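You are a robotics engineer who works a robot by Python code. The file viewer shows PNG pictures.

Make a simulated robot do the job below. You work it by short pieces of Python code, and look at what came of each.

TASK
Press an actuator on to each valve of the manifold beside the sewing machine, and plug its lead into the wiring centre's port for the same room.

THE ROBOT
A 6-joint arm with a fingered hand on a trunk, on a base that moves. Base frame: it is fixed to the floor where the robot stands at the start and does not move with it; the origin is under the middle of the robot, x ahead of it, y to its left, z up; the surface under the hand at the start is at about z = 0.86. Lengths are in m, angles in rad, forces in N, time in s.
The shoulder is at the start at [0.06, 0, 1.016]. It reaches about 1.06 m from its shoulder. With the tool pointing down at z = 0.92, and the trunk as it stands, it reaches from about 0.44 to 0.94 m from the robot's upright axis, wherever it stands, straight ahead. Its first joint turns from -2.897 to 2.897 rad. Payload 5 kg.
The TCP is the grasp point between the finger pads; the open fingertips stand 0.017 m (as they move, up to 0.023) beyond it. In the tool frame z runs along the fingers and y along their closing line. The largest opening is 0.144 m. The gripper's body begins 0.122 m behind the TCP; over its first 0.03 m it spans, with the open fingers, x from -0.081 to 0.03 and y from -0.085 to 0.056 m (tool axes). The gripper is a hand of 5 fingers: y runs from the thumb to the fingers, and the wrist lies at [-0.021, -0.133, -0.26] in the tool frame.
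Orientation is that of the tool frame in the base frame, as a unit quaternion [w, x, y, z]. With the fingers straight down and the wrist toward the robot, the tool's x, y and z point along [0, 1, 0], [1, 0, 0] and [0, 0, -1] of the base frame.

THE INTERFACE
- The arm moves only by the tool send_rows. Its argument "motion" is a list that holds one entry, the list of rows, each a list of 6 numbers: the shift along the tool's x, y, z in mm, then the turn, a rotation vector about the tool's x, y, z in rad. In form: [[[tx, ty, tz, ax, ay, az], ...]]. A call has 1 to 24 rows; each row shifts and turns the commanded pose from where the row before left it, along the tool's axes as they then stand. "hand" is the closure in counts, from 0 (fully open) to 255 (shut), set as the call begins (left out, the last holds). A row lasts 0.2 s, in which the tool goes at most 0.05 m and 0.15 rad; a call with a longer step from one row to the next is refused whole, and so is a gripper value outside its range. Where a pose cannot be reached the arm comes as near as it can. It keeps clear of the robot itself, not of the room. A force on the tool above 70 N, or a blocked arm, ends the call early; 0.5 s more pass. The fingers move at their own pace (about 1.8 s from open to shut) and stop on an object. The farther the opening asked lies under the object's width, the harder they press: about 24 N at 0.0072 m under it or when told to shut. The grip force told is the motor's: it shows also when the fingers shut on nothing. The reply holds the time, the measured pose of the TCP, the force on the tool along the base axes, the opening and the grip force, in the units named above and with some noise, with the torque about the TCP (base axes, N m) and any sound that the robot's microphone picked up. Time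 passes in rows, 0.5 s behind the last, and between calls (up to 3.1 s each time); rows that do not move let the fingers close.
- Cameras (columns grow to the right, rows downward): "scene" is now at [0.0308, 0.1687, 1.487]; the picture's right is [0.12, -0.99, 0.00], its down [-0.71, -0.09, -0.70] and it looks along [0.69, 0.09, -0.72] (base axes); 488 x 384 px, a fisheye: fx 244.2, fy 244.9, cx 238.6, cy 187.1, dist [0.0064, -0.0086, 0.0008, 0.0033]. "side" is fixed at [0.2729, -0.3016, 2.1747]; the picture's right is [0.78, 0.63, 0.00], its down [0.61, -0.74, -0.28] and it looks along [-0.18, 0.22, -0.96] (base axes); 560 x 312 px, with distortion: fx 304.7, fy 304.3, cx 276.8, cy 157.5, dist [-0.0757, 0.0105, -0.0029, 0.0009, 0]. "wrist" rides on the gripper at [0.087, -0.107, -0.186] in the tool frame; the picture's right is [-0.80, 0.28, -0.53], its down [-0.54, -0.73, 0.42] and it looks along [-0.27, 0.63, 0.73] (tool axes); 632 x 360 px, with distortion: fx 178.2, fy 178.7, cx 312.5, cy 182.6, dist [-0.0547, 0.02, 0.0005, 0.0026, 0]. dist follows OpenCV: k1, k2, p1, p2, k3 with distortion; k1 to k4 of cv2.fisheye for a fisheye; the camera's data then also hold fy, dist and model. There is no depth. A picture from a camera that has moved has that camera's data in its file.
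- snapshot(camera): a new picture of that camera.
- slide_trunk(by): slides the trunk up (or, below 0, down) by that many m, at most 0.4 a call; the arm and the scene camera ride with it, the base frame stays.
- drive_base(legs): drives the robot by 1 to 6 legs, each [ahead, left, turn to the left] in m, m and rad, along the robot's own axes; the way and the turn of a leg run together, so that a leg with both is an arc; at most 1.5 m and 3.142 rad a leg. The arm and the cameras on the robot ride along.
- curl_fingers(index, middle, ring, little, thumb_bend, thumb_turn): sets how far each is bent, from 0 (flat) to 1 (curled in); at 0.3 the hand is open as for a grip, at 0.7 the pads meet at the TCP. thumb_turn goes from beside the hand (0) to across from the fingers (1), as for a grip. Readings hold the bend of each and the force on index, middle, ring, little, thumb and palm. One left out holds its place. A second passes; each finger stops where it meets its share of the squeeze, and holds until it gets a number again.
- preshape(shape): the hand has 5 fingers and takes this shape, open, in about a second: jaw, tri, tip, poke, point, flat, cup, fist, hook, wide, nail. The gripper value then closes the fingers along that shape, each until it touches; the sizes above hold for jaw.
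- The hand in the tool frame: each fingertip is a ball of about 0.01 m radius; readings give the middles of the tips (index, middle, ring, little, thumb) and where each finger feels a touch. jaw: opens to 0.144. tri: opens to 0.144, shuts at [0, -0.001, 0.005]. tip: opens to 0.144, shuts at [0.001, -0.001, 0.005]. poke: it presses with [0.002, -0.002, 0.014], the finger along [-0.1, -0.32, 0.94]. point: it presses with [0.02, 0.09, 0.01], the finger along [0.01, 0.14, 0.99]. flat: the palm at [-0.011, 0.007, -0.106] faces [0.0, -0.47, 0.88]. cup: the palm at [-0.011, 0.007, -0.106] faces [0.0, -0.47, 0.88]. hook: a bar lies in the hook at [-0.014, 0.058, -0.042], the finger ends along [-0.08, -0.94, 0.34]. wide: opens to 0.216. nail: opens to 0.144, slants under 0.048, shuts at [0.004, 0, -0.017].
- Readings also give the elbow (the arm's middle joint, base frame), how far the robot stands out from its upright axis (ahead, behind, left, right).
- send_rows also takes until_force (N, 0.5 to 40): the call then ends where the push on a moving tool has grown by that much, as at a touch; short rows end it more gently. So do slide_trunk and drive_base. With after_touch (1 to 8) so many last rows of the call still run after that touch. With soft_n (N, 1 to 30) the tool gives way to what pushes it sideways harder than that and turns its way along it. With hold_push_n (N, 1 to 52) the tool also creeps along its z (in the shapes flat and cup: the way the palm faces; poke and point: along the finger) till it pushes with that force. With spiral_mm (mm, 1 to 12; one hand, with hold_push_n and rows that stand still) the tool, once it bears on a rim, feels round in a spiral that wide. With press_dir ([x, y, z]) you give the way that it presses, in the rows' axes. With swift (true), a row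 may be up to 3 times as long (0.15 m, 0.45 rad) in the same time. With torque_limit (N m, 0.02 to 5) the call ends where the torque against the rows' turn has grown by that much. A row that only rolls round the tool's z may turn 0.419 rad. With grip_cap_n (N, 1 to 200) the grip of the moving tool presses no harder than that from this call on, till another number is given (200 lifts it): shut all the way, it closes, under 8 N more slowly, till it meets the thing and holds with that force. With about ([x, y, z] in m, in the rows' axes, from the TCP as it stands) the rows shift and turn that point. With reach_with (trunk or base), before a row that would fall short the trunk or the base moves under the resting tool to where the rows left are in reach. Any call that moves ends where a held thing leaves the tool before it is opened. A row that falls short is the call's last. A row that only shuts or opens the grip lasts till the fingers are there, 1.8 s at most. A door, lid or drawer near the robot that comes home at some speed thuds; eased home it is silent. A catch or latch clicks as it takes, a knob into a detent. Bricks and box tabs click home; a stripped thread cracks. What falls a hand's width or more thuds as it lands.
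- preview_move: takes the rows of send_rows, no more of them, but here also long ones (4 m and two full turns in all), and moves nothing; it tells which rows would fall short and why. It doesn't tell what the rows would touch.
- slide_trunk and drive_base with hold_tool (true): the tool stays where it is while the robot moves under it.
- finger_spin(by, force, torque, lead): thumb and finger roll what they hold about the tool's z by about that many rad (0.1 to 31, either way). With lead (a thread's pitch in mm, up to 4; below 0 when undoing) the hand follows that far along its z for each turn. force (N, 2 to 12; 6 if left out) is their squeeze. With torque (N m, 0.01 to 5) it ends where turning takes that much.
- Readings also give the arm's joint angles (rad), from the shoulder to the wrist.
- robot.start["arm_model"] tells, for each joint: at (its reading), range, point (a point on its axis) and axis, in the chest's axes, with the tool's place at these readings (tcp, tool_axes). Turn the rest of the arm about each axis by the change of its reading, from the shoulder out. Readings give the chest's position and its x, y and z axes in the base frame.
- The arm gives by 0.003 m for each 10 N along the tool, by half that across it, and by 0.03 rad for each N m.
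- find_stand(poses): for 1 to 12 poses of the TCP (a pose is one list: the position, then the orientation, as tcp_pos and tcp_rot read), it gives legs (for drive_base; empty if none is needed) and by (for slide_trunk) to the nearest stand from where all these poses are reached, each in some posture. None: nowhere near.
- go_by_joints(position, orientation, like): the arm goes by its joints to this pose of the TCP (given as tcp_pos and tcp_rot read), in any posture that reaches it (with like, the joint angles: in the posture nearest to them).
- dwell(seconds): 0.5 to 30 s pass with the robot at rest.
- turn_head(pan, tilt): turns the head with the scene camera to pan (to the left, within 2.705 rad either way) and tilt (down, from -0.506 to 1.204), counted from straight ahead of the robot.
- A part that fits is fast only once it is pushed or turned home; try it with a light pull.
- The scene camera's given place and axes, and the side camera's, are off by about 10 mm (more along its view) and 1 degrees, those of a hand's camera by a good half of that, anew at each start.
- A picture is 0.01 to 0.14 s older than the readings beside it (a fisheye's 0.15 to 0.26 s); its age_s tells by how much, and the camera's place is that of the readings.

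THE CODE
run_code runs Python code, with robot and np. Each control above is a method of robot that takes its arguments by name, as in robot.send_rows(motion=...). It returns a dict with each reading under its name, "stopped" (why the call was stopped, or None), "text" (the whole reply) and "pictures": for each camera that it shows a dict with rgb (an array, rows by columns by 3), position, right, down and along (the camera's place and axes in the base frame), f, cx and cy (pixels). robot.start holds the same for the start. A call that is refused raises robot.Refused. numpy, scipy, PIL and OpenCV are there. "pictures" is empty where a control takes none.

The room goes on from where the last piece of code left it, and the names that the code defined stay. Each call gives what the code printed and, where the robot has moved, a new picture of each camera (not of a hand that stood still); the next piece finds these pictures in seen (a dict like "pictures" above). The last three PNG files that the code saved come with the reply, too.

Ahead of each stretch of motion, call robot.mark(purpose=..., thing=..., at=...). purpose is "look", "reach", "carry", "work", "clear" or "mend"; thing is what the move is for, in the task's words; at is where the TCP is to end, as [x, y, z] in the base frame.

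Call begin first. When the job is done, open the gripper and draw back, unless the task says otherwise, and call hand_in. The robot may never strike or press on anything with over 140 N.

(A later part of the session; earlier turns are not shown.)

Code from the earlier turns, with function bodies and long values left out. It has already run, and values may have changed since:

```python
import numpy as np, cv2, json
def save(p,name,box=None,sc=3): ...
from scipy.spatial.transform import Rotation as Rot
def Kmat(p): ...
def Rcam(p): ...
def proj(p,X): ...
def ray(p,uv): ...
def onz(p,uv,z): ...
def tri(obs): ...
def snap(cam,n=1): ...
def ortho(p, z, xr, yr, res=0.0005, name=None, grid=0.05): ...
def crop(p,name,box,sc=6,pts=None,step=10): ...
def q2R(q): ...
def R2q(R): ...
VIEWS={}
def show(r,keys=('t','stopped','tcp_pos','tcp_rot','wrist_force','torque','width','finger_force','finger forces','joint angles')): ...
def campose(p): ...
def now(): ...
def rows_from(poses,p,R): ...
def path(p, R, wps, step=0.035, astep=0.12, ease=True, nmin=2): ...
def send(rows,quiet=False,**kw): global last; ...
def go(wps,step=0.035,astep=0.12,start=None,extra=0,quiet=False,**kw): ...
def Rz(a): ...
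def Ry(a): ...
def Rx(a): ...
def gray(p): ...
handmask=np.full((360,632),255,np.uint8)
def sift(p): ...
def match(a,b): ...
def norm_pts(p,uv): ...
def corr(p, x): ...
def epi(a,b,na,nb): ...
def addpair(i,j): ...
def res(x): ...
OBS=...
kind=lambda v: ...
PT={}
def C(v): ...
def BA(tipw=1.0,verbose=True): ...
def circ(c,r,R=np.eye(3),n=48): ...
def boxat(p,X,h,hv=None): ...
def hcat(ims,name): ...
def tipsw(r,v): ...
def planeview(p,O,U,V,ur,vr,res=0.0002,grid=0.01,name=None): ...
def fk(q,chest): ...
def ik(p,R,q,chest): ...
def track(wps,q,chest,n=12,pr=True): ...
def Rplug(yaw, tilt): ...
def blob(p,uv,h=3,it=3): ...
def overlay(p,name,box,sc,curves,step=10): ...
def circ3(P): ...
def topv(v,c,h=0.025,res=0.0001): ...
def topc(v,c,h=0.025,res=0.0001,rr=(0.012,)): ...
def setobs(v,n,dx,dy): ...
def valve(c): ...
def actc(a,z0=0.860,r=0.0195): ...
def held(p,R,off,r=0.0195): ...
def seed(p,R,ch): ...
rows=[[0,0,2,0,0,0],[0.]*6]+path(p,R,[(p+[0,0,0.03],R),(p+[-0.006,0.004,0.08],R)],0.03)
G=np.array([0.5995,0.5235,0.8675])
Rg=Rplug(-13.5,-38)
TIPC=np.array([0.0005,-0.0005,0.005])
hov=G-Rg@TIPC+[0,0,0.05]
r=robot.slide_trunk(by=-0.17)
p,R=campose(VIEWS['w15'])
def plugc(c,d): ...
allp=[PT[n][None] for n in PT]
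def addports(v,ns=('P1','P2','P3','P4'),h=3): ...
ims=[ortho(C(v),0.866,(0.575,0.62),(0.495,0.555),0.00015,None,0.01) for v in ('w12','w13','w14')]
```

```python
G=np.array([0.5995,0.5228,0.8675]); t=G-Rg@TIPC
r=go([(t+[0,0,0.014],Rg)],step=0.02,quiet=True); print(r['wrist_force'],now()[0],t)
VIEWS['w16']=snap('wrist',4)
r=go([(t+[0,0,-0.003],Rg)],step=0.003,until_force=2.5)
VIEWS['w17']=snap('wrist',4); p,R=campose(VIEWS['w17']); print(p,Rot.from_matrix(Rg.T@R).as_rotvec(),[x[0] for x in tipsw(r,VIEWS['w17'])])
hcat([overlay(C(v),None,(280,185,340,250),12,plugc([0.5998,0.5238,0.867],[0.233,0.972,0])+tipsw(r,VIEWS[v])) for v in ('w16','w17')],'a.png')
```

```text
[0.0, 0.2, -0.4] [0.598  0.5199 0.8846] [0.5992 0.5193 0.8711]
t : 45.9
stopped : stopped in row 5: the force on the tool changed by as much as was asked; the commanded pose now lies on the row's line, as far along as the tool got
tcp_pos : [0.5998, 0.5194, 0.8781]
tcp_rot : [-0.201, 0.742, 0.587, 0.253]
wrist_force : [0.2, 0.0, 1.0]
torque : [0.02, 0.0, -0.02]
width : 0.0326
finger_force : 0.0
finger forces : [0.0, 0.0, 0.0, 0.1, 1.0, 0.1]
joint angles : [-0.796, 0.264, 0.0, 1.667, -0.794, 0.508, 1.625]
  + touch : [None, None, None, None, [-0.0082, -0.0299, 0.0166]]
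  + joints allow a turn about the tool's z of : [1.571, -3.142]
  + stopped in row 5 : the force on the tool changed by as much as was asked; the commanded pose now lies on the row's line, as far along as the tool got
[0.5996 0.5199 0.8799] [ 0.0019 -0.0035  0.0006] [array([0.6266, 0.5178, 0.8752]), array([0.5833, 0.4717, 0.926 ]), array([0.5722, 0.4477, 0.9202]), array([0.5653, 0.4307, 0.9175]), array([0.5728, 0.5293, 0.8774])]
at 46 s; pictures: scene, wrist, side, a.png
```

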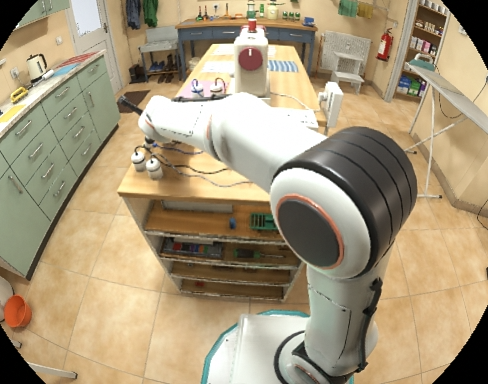

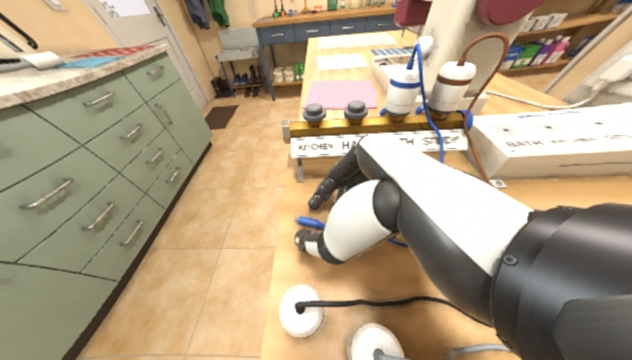

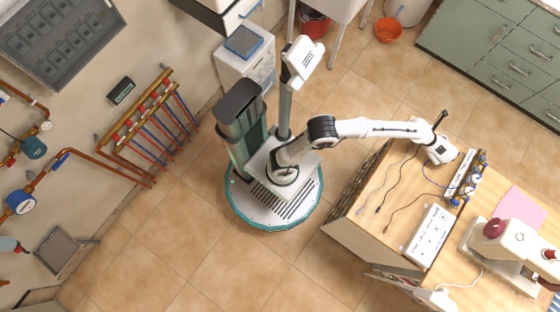

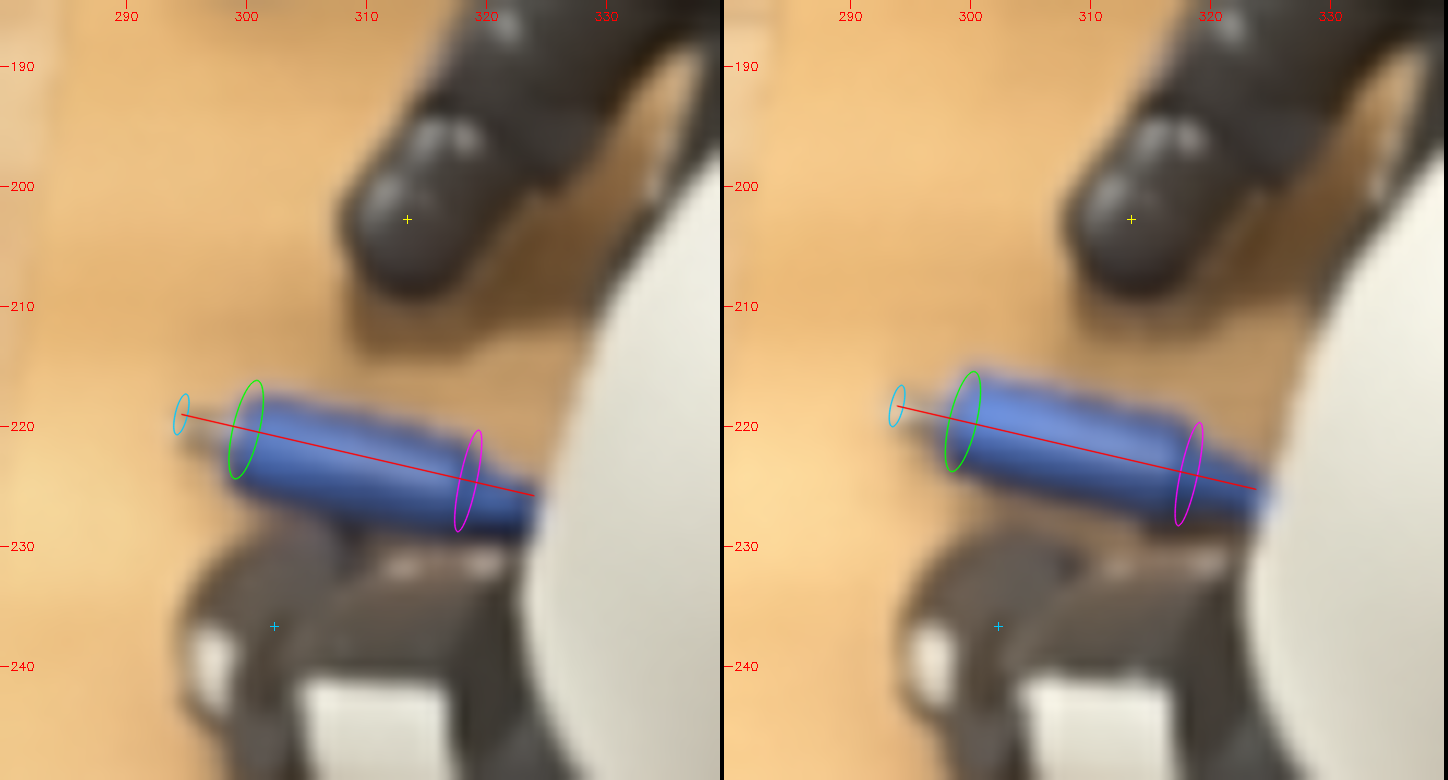

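```python
dB=np.array([0.788,0,0.616]); a=np.radians(1.0)
r=send([[0,0,0,*map(float,dB*a)]]*7,about=[-0.0082,-0.0299,0.0166],until_force=2.5)
VIEWS['w18']=snap('wrist',4); p,R=campose(VIEWS['w18']); print(p,np.degrees(Rot.from_matrix(Rg.T@R).as_rotvec()),[x[0] for x in tipsw(r,VIEWS['w18'])],r['fingertips'])
if 'touch' in r: print([p+R@np.array(t) for t in r['touch'] if t])
overlay(C('w18'),'a.png',(280,185,340,250),12,plugc([0.5998,0.5238,0.867],[0.233,0.972,0])+tipsw(r,VIEWS['w18']))
```

```text
t : 47.3
stopped : stopped in row 5: the force on the tool changed by as much as was asked; the commanded pose now lies on the row's line, as far along as the tool got
tcp_pos : [0.6002, 0.519, 0.8787]
tcp_rot : [-0.223, 0.746, 0.579, 0.241]
wrist_force : [0.6, 0.8, 1.8]
torque : [-0.01, -0.08, 0.0]
width : 0.0339
finger_force : 0.0
finger forces : [1.4, 0.1, 0.0, 0.1, 0.0, 0.0]
joint angles : [-0.777, 0.271, 0.0, 1.642, -0.656, 0.524, 1.508]
  + touch : [[-0.0077, 0.0281, 0.0168], None, None, None, None]
  + joints allow a turn about the tool's z of : [1.396, -0.349]
  + stopped in row 5 : the force on the tool changed by as much as was asked; the commanded pose now lies on the row's line, as far along as the tool got
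[0.6007 0.5174 0.8804] [2.322  0.2977 1.9411] [array([0.6274, 0.5154, 0.8744]), array([0.5865, 0.4683, 0.9263]), array([0.5751, 0.4445, 0.9206]), array([0.568 , 0.4276, 0.9178]), array([0.574 , 0.5259, 0.8793])] [[0.0005, 0.0267, 0.0063], [-0.0118, -0.0047, -0.0675], [-0.0358, -0.0099, -0.0788], [-0.0518, -0.0127, -0.0877], [-0.0001, -0.0279, 0.0032]]
[array([0.6281, 0.5153, 0.861 ])]
at 47 s; pictures: scene, wrist, side, a.png
```

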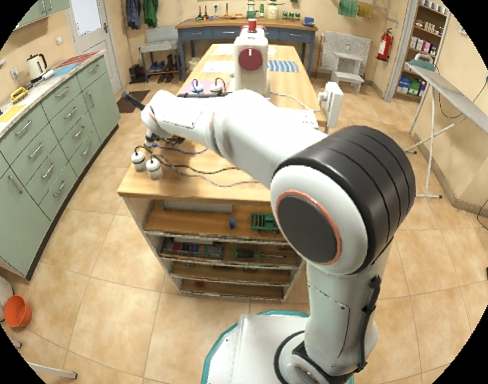

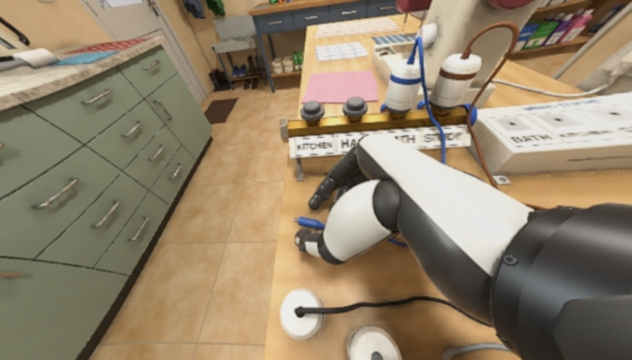

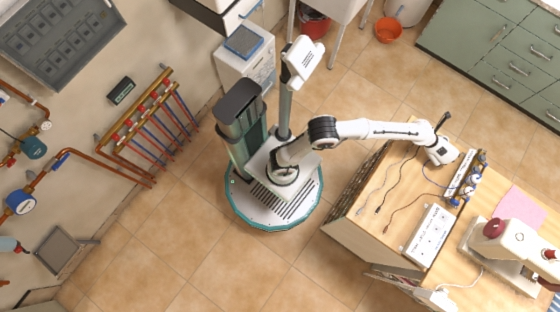

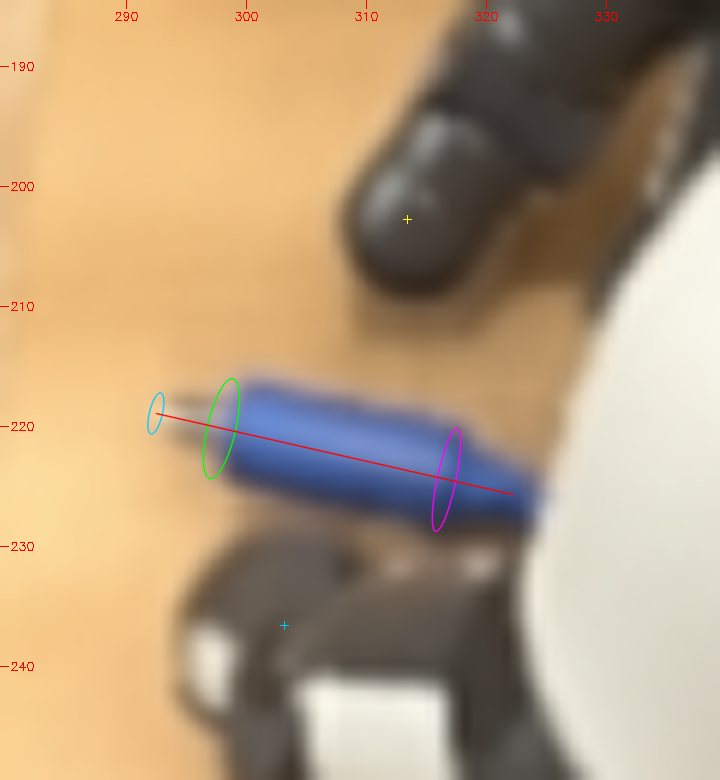

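```python
nB=[-0.616,0.0,0.788]; a=np.radians(-0.75)
r=send([[0,0,0,*map(float,dB*a)]]*2+[[0.]*6]*4,hand=255,grip_cap_n=12,hold_push_n=3,press_dir=nB)
VIEWS['w19']=snap('wrist',4); p,R=campose(VIEWS['w19']); print(p,np.degrees(Rot.from_matrix(Rg.T@R).as_rotvec()),r['fingertips'],r['bend'])
if 'touch' in r: print([p+R@np.array(t) for t in r['touch'] if t])
overlay(C('w19'),'a.png',(280,185,340,250),12,plugc([0.5998,0.5238,0.867],[0.233,0.972,0])+tipsw(r,VIEWS['w19']))
```

```text
t : 49.0
stopped : None
tcp_pos : [0.6003, 0.5208, 0.8801]
tcp_rot : [-0.219, 0.745, 0.58, 0.244]
wrist_force : [-0.2, 0.5, 5.5]
torque : [-0.07, 0.06, -0.01]
width : 0.0045
finger_force : 10.6
finger forces : [5.6, 0.0, 0.0, 0.0, 6.3, 0.0]
joint angles : [-0.784, 0.269, 0.0, 1.644, -0.689, 0.522, 1.538]
  + mean force : [0.19, 0.13, 1.92]
  + touch : [[-0.0007, 0.0017, 0.0072], None, None, None, [-0.0025, -0.0053, 0.0081]]
  + joints allow a turn about the tool's z of : [1.571, -0.349]
[0.5991 0.5196 0.8819] [1.761  0.3068 1.4923] [[0.0023, 0.0069, 0.0043], [-0.0128, -0.0057, -0.0705], [-0.035, -0.0096, -0.0829], [-0.0507, -0.0108, -0.0903], [0.0005, -0.0123, 0.0028]] [0.7, 0.95, 0.97, 0.98, 0.68, 1.0]
[array([0.6015, 0.523 , 0.8757]), array([0.5944, 0.5239, 0.8742])]
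at 49 s; pictures: scene, wrist, side, a.png
```

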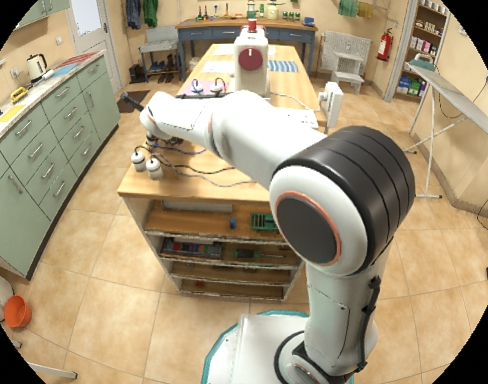

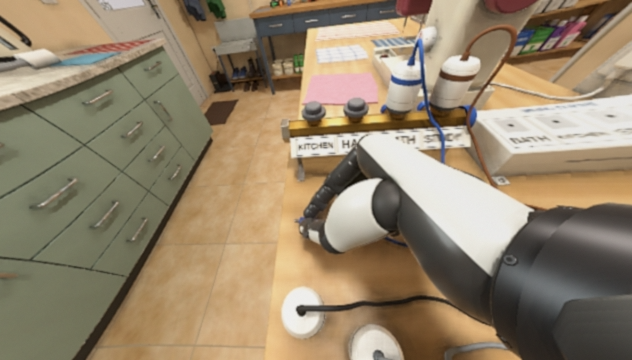

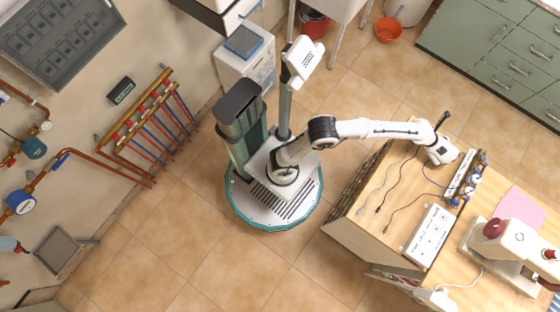

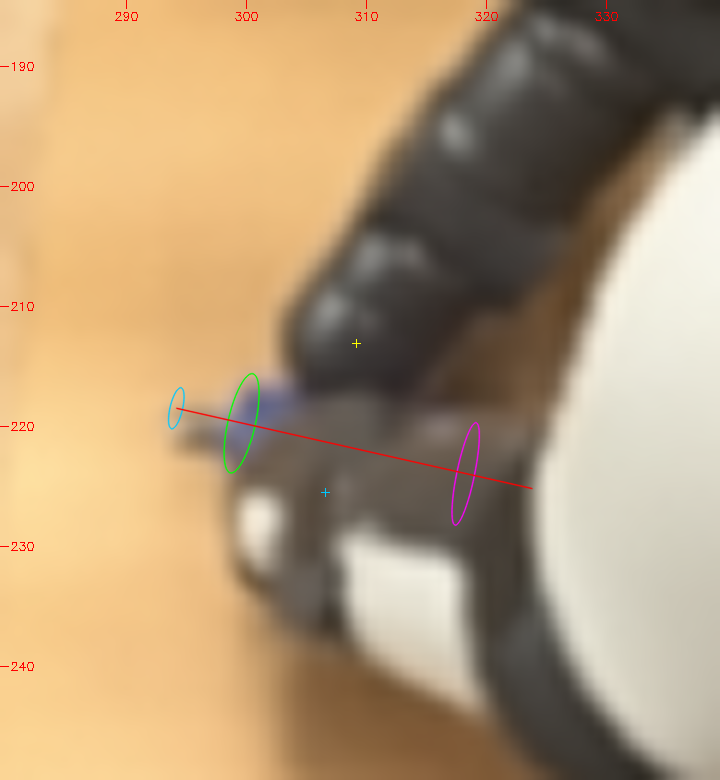

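```python
robot.mark(purpose='mend',thing='plug of the blue lead',at=[0.60,0.53,0.86])
Rg=Rplug(-13.5,-30)
p,R=now()
r=go([(p+[0,0,0.015],R),((0.597,0.527,0.955),Rg)],hand=150,step=0.025,quiet=True); print(r['stopped'],r['wrist_force'],r['width'])
r=robot.preshape(shape='nail'); print(r['fingertips'],r['bend'],r['width'])
r=go([((0.600,0.530,0.915),Rg)],hand=208,step=0.005,ease=False) if False else None
```

```text
None [0.8, 0.1, -0.3] 0.0583
[[0.0004, 0.0817, 0.0048], [-0.0124, -0.0052, -0.0668], [-0.0348, -0.0097, -0.0793], [-0.0506, -0.0114, -0.0875], [-0.0008, -0.0822, 0.0033]] [0.31, 0.93, 0.95, 0.96, 0.33, 0.97] 0.132
at 52 s; pictures: scene, wrist, side
```

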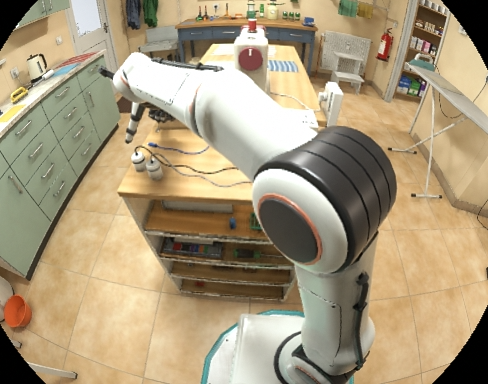

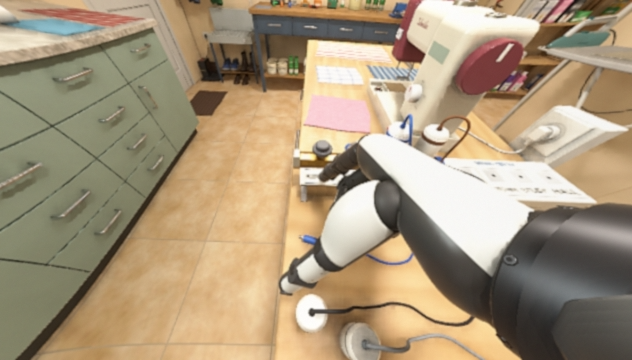

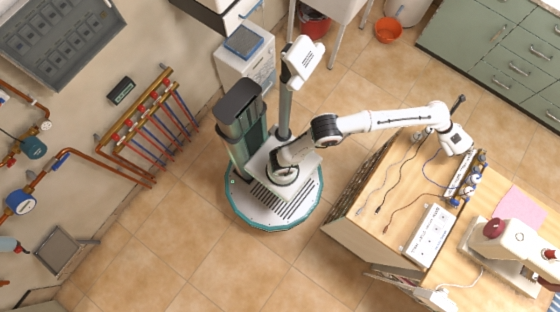

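```python
NAILC=np.array([0.004,0,-0.017]); p,R=now()
t=np.array([0.5995,0.5228,0.897])-Rg@NAILC
rows=[[0.]*6]*3+path(p,R,[(t,Rg)],step=0.018)
r=send(rows,hand=210,grip_cap_n=200); print(r['fingertips'],r['bend'])
VIEWS['w20']=snap('wrist',4); p,R=campose(VIEWS['w20']); print(p,t,[x[0] for x in tipsw(r,VIEWS['w20'])])
overlay(C('w20'),'a.png',(275,165,355,255),12,plugc([0.5998,0.5238,0.867],[0.233,0.972,0])+tipsw(r,VIEWS['w20']))
s_=snap('scene',6); crop(s_,'b.png',(115,95,205,185),11)
```

```text
t : 58.1
stopped : None
tcp_pos : [0.6011, 0.528, 0.8777]
tcp_rot : [-0.157, 0.759, 0.599, 0.202]
wrist_force : [-0.2, -0.2, 0.3]
torque : [0.04, -0.01, 0.03]
width : 0.0263
finger_force : 0.0
finger forces : [0.0, 0.0, 0.1, 0.1, 0.1, 0.0]
joint angles : [-0.833, 0.337, 0.0, 1.508, -0.796, 0.745, 1.419]
  + joints allow a turn about the tool's z of : [1.222, -0.524]
[[0.004, 0.0234, -0.016], [-0.0128, -0.0049, -0.067], [-0.0348, -0.0097, -0.0793], [-0.0521, -0.0123, -0.0881], [0.0032, -0.024, -0.0185]] [0.72, 0.93, 0.95, 0.96, 0.48, 1.0]
[0.601  0.5279 0.88  ] [0.6007 0.5277 0.8803] [array([0.6226, 0.5181, 0.896 ]), array([0.5856, 0.4861, 0.9318]), array([0.575 , 0.4627, 0.9316]), array([0.568 , 0.4445, 0.9307]), array([0.5761, 0.5274, 0.8975])]
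at 58 s; pictures: scene, wrist, side, a.png, b.png
```

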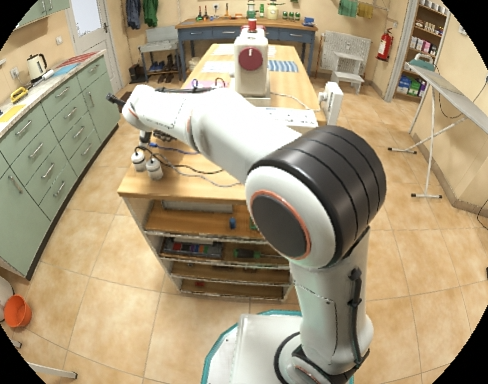

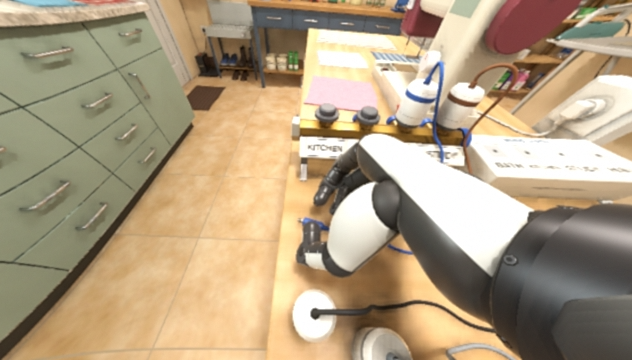

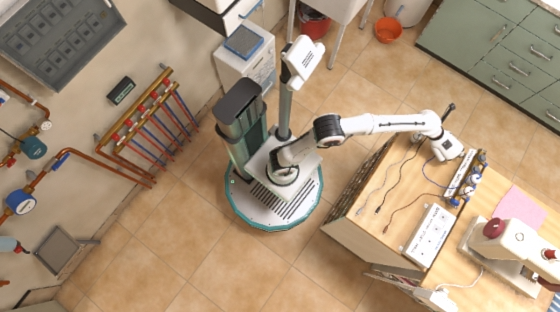

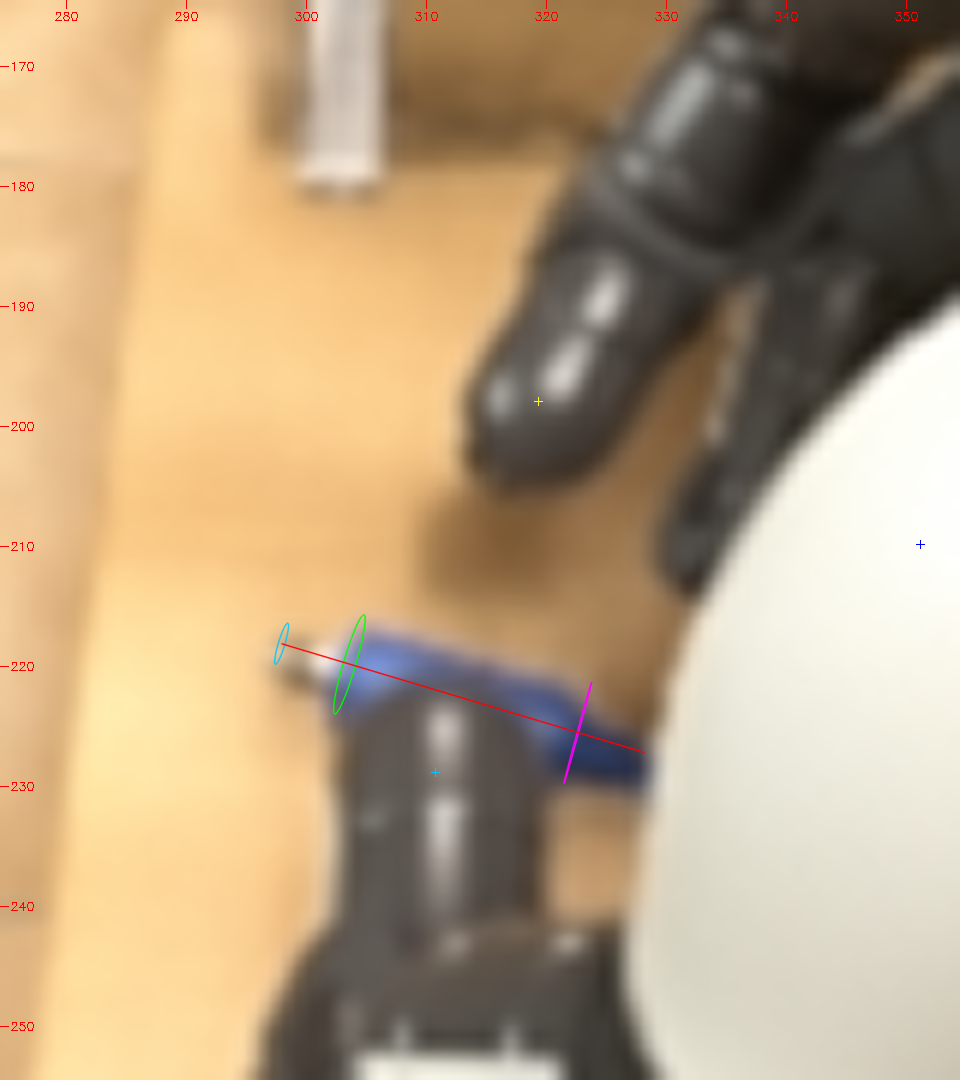

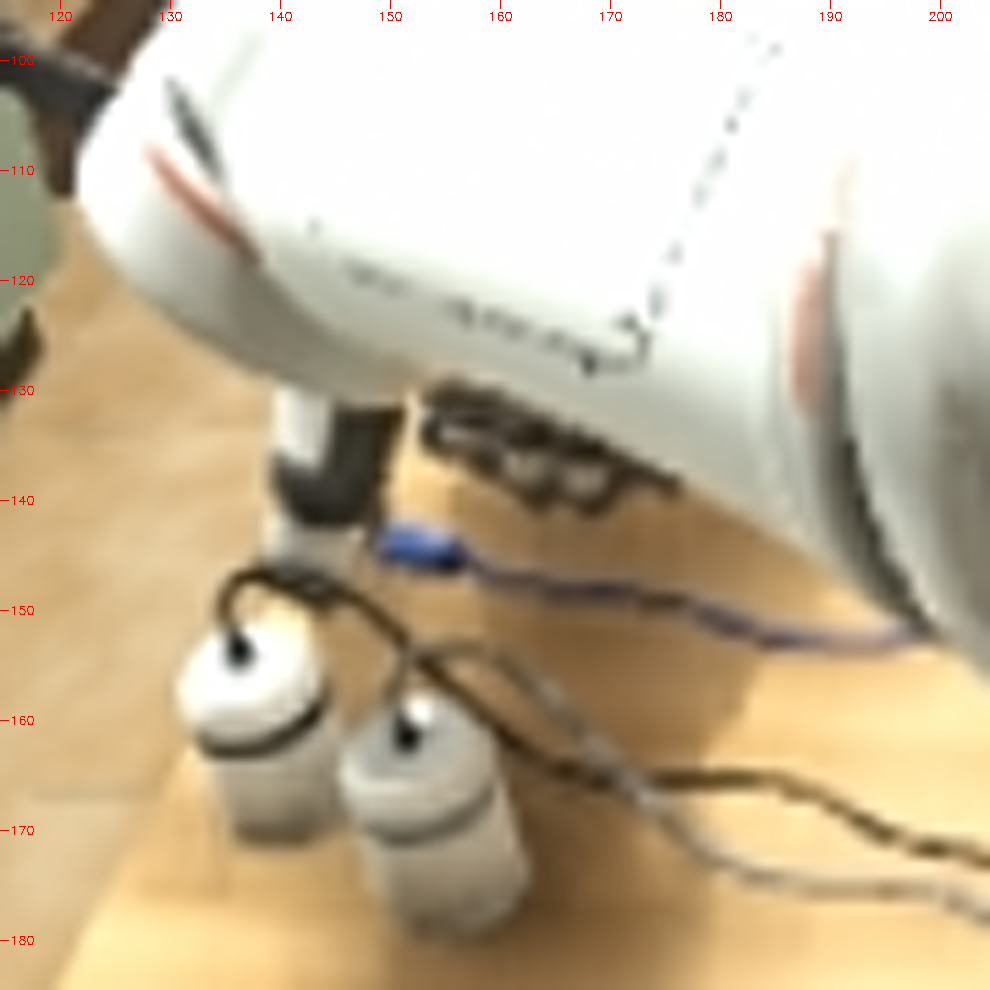

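```python
p,R=now()
r=go([(p+[-0.0005,0,-0.014],Rg),(p+[-0.0005,0,-0.032],Rg)],step=0.004,until_force=3)
VIEWS['w21']=snap('wrist',4); p,R=campose(VIEWS['w21']); print(p,[x[0] for x in tipsw(r,VIEWS['w21'])],r['fingertips'])
if 'touch' in r: print([p+R@np.array(t) for t in r['touch'] if t])
overlay(C('w21'),'a.png',(285,175,345,245),14,plugc([0.5998,0.5238,0.867],[0.233,0.972,0])+tipsw(r,VIEWS['w21']))
s_=snap('scene',6); crop(s_,'b.png',(115,95,205,185),11)
```

```text
t : 60.3
stopped : stopped in row 9: the force on the tool changed by as much as was asked; the commanded pose now lies on the row's line, as far along as the tool got
tcp_pos : [0.6002, 0.5255, 0.8556]
tcp_rot : [-0.159, 0.759, 0.598, 0.202]
wrist_force : [0.3, -0.2, 1.1]
torque : [-0.02, 0.05, 0.01]
width : 0.0263
finger_force : 0.1
finger forces : [0.0, 0.0, 0.0, 0.0, 1.0, 0.0]
joint angles : [-0.831, 0.346, 0.0, 1.555, -0.819, 0.688, 1.487]
  + touch : [None, None, None, None, [-0.0029, -0.0238, -0.0073]]
  + joints allow a turn about the tool's z of : [1.222, -0.524]
  + stopped in row 9 : the force on the tool changed by as much as was asked; the commanded pose now lies on the row's line, as far along as the tool got
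[0.6009 0.5264 0.8571] [array([0.6226, 0.5165, 0.8729]), array([0.5858, 0.4843, 0.9088]), array([0.5752, 0.4609, 0.9085]), array([0.5682, 0.4427, 0.9075]), array([0.5761, 0.5258, 0.8748])] [[0.004, 0.0234, -0.016], [-0.0128, -0.0049, -0.067], [-0.0348, -0.0097, -0.0793], [-0.0521, -0.0123, -0.0881], [0.0032, -0.024, -0.0185]]
[array([0.5763, 0.526 , 0.862 ])]
at 60 s; pictures: scene, wrist, side, a.png, b.png
```

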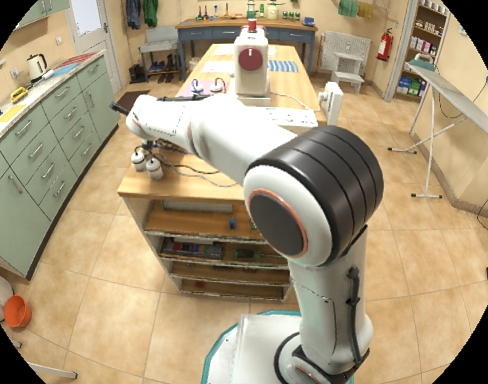

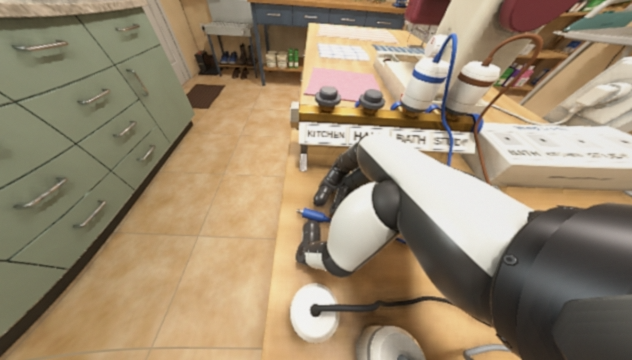

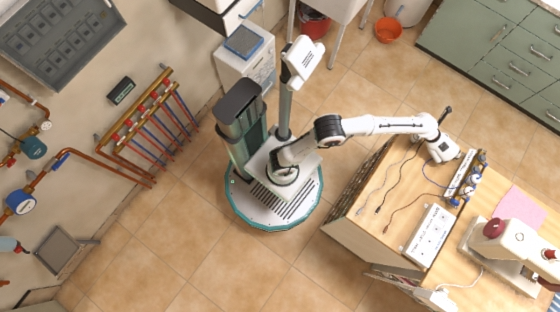

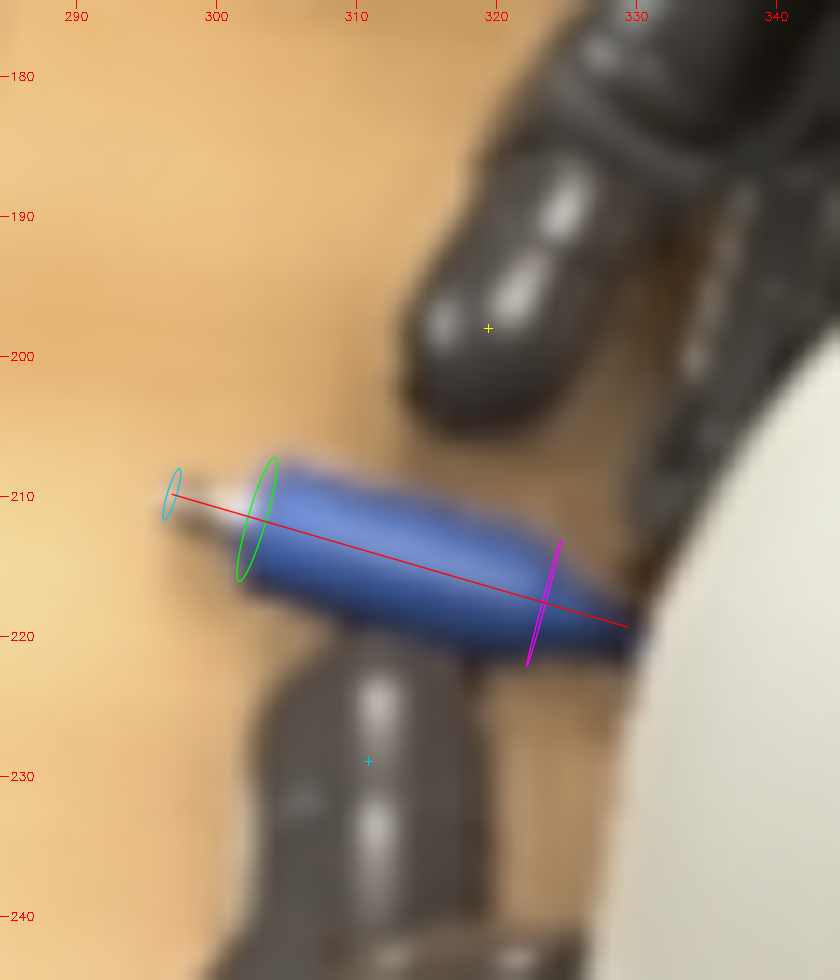

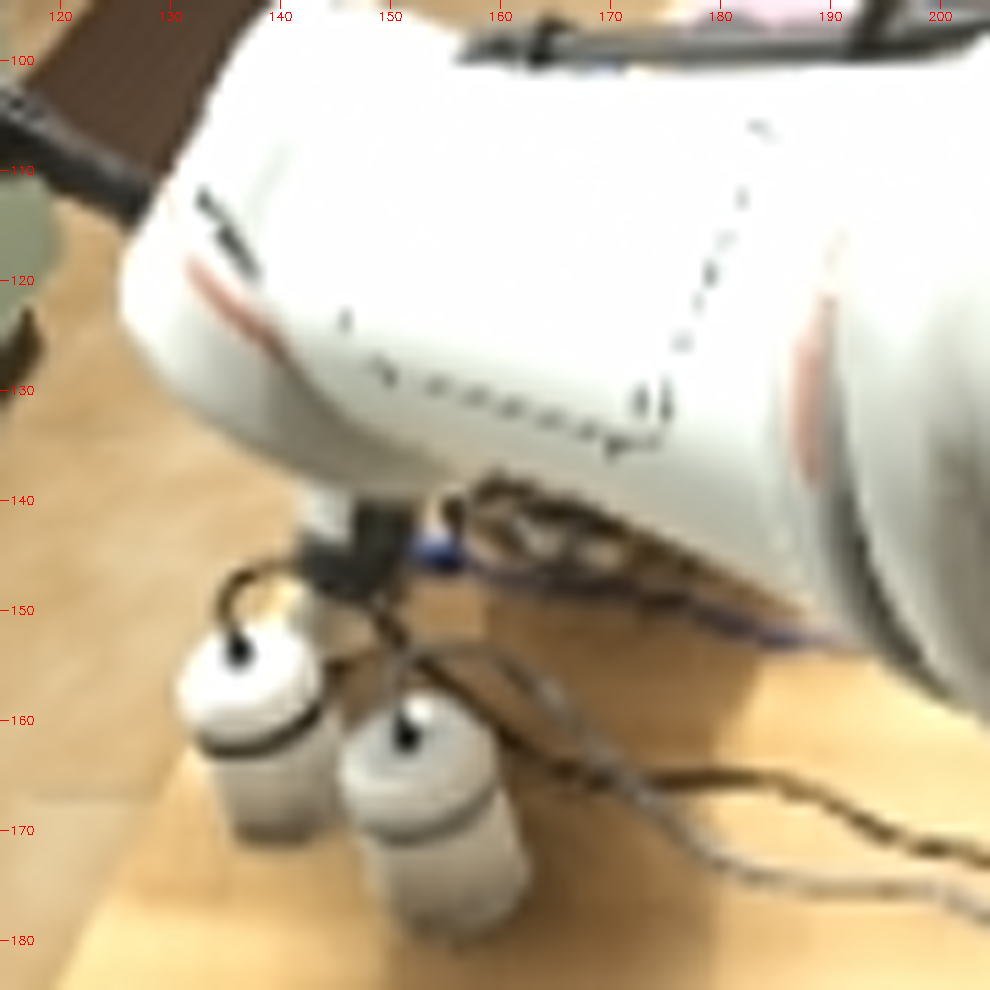

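```python
nB=[-0.5,0.0,0.866]
r=send([[0.]*6]*3,hold_push_n=3,press_dir=nB,quiet=True); print(r['wrist_force'],r['finger forces'],r.get('touch'),r['tcp_pos'])
r=send([[0.]*6]*4,hand=255,grip_cap_n=5,hold_push_n=3,press_dir=nB)
VIEWS['w22']=snap('wrist',4); p,R=campose(VIEWS['w22']); print(p,[x[0] for x in tipsw(r,VIEWS['w22'])],r['fingertips'])
if 'touch' in r: print([p+R@np.array(t) for t in r['touch'] if t])
overlay(C('w22'),'a.png',(285,175,345,245),14,plugc([0.5998,0.5238,0.867],[0.233,0.972,0])+tipsw(r,VIEWS['w22']))
```

```text
[-0.4, 0.1, 2.0] [0.0, 0.0, 0.0, 0.1, 2.6, 0.2] [None, None, None, None, [-0.0031, -0.0229, -0.0075]] [0.6006, 0.5255, 0.8556]
t : 62.6
stopped : None
tcp_pos : [0.6004, 0.5269, 0.8544]
tcp_rot : [-0.16, 0.759, 0.598, 0.203]
wrist_force : [-0.1, -0.6, 3.8]
torque : [-0.03, 0.05, -0.04]
width : 0.0084
finger_force : 4.5
finger forces : [4.7, 0.0, 0.0, 0.1, 5.1, 0.0]
joint angles : [-0.831, 0.347, 0.0, 1.555, -0.82, 0.684, 1.492]
  + mean force : [-0.28, 0.46, 2.86]
  + touch : [[0.0019, 0.0078, -0.0132], None, None, None, [0.0001, -0.0114, -0.0127]]
  + joints allow a turn about the tool's z of : [1.222, -0.524]
[0.5997 0.526  0.8558] [array([0.6097, 0.5196, 0.8725]), array([0.5841, 0.4819, 0.9114]), array([0.5728, 0.4577, 0.9097]), array([0.5689, 0.4423, 0.9084]), array([0.583 , 0.5246, 0.8731])] [[0.005, 0.0112, -0.0164], [-0.0126, -0.0049, -0.0714], [-0.0361, -0.0102, -0.083], [-0.0505, -0.0104, -0.0898], [0.0041, -0.0159, -0.0177]]
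[array([0.6062, 0.5194, 0.8682]), array([0.5872, 0.5226, 0.8668])]
at 63 s; pictures: scene, wrist, side, a.png
```

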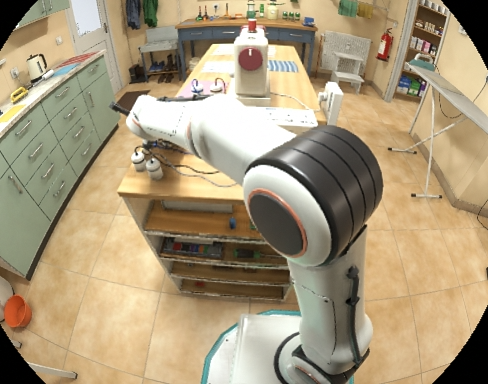

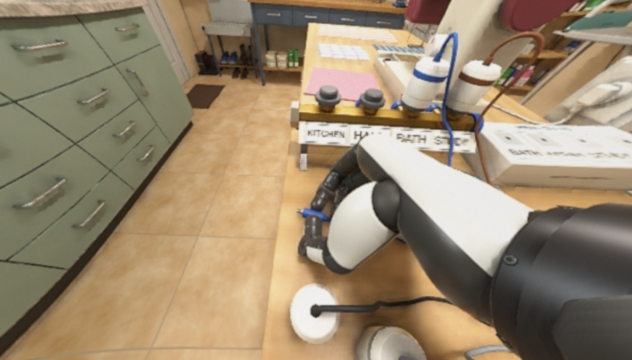

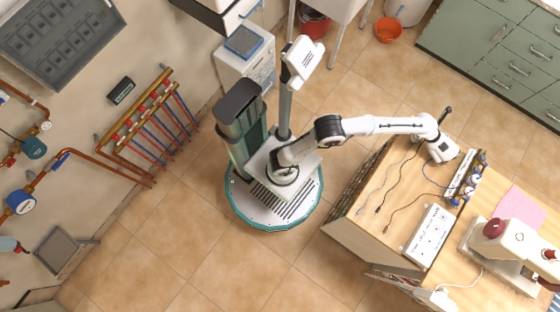

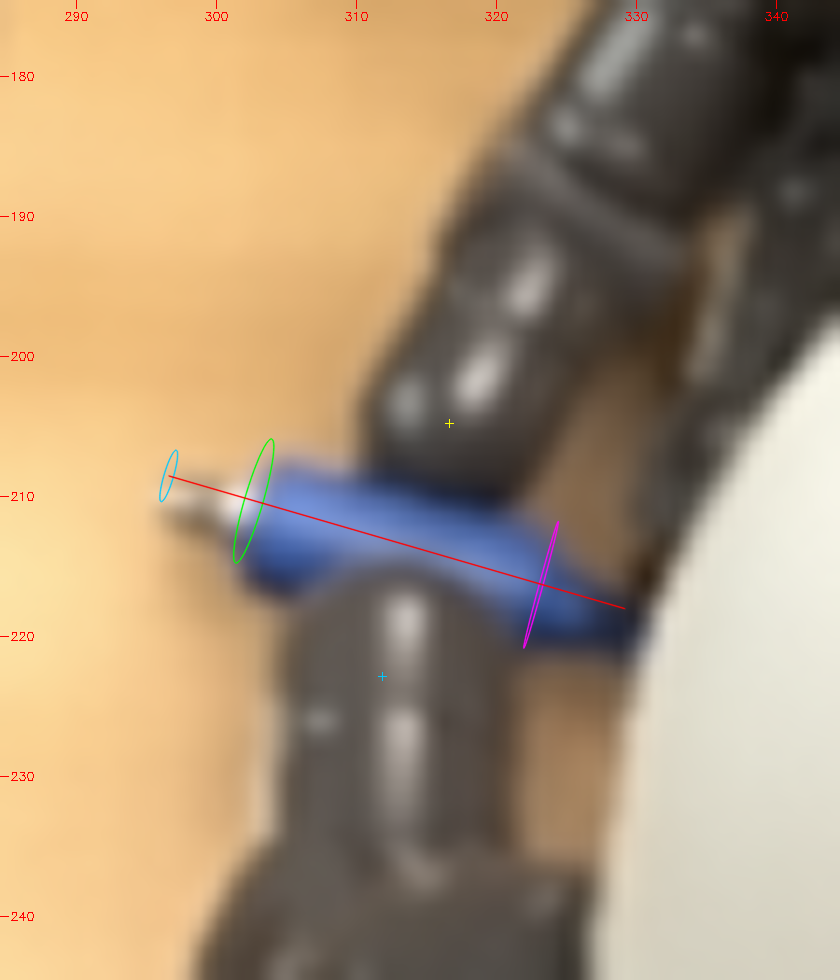

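```python
robot.mark(purpose='carry',thing='plug of the blue lead to the BATH port',at=[0.74,0.21,0.93])
up=-np.array(nB)*8
r=send([[*map(float,up),0,0,0]]*3)
VIEWS['w23']=snap('wrist',4); p,R=campose(VIEWS['w23']); print(p,r['fingertips'])
def plugT(p,R,c,d): return plugc(p+R@np.array(c),R@np.array(d))
p22,R22=campose(VIEWS['w22']); cB=R22.T@(np.array([0.5990,0.5238,0.867])-p22); dB=R22.T@np.array([0.233,0.972,0]); print(cB,dB)
overlay(C('w23'),'a.png',(285,175,345,245),14,plugT(p,R,cB,dB)+tipsw(r,VIEWS['w23']))
```

```text
t : 63.7
stopped : None
tcp_pos : [0.6016, 0.5262, 0.8772]
tcp_rot : [-0.16, 0.759, 0.598, 0.203]
wrist_force : [0.7, 0.2, 0.6]
torque : [0.0, 0.02, 0.04]
width : 0.006
finger_force : 3.1
finger forces : [2.5, 0.1, 0.0, 0.0, 2.4, 0.0]
joint angles : [-0.831, 0.333, 0.0, 1.517, -0.791, 0.735, 1.426]
  + touch : [[0.0036, 0.0039, -0.0133], None, None, None, [0.0024, -0.0068, -0.0145]]
  + joints allow a turn about the tool's z of : [1.222, -0.524]
[0.6012 0.5262 0.8798] [[0.005, 0.0112, -0.0164], [-0.0117, -0.005, -0.0771], [-0.0354, -0.0079, -0.087], [-0.0511, -0.0094, -0.0949], [0.0032, -0.0159, -0.0184]]
[ 0.0036 -0.0002 -0.0109] [ 0.8664 -0.0007  0.4984]
at 64 s; pictures: scene, wrist, side, a.png
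```

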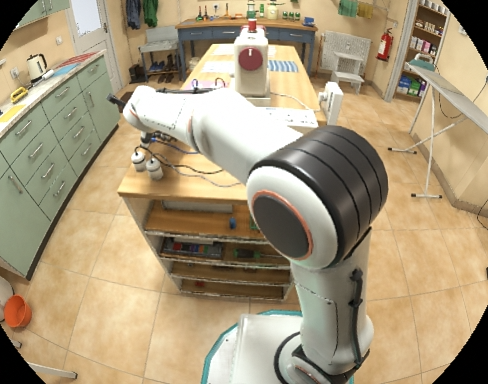

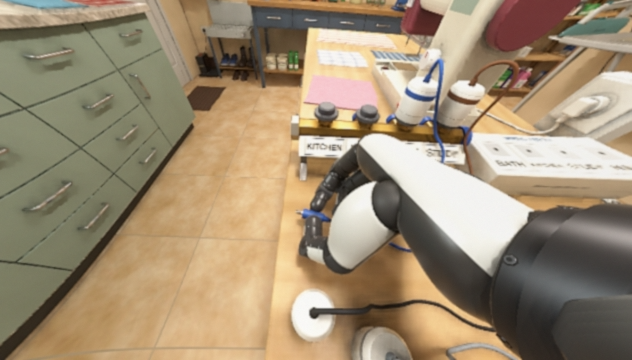

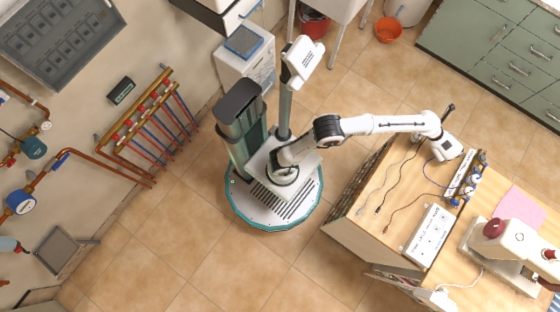

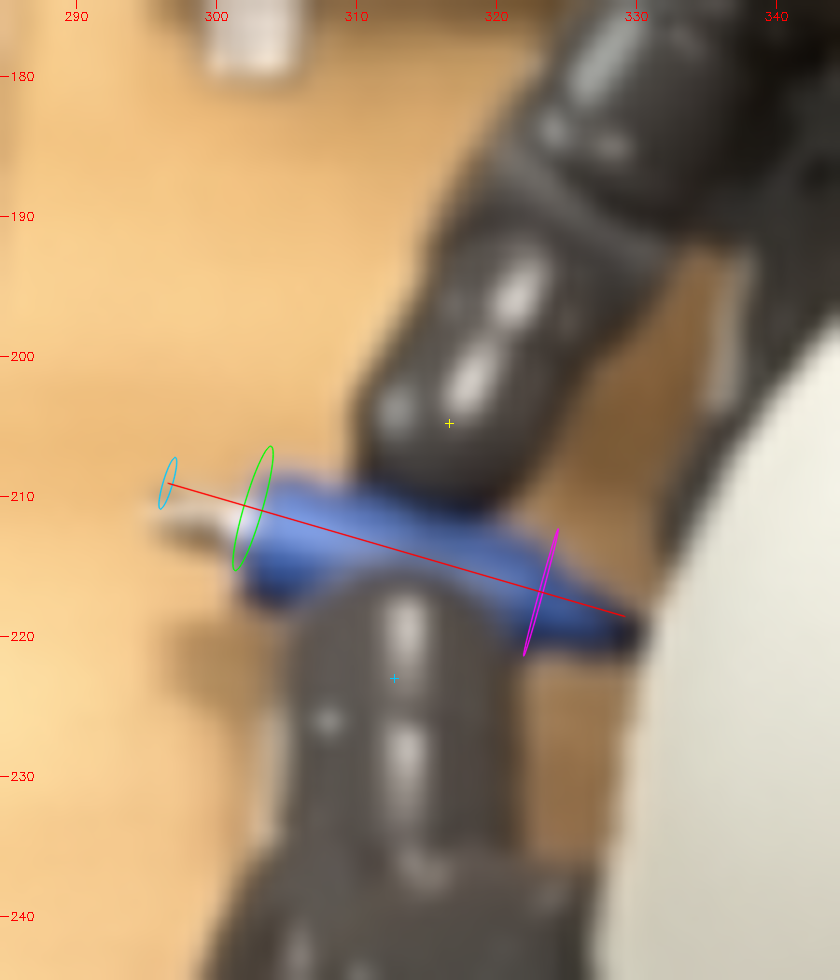

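```python
r=send([[0.]*6]*5,hand=255,grip_cap_n=14)
VIEWS['w24']=snap('wrist',4); p,R=campose(VIEWS['w24']); print(p,r['fingertips'])
overlay(C('w24'),'a.png',(285,175,345,245),14,plugT(p,R,cB,dB)+tipsw(r,VIEWS['w24']))
```

```text
t : 65.0
stopped : None
tcp_pos : [0.6013, 0.526, 0.8769]
tcp_rot : [-0.16, 0.759, 0.598, 0.203]
wrist_force : [-0.5, -1.5, 0.5]
torque : [0.02, 0.01, -0.01]
width : 0.0048
finger_force : 6.0
finger forces : [5.3, 0.0, 0.0, 0.0, 5.1, 0.0]
joint angles : [-0.831, 0.333, 0.0, 1.518, -0.791, 0.733, 1.426]
  + mean force : [-0.04, -0.04, -0.36]
  + touch : [[0.0033, 0.0036, -0.0137], None, None, None, [0.0029, -0.0078, -0.0137]]
  + joints allow a turn about the tool's z of : [1.222, -0.524]
[0.6003 0.5264 0.8787] [[0.0054, 0.0101, -0.0161], [-0.0121, -0.0027, -0.0832], [-0.0356, -0.0061, -0.0922], [-0.0518, -0.0075, -0.1003], [0.0032, -0.0159, -0.0184]]
at 65 s; pictures: scene, wrist, side, a.png
```

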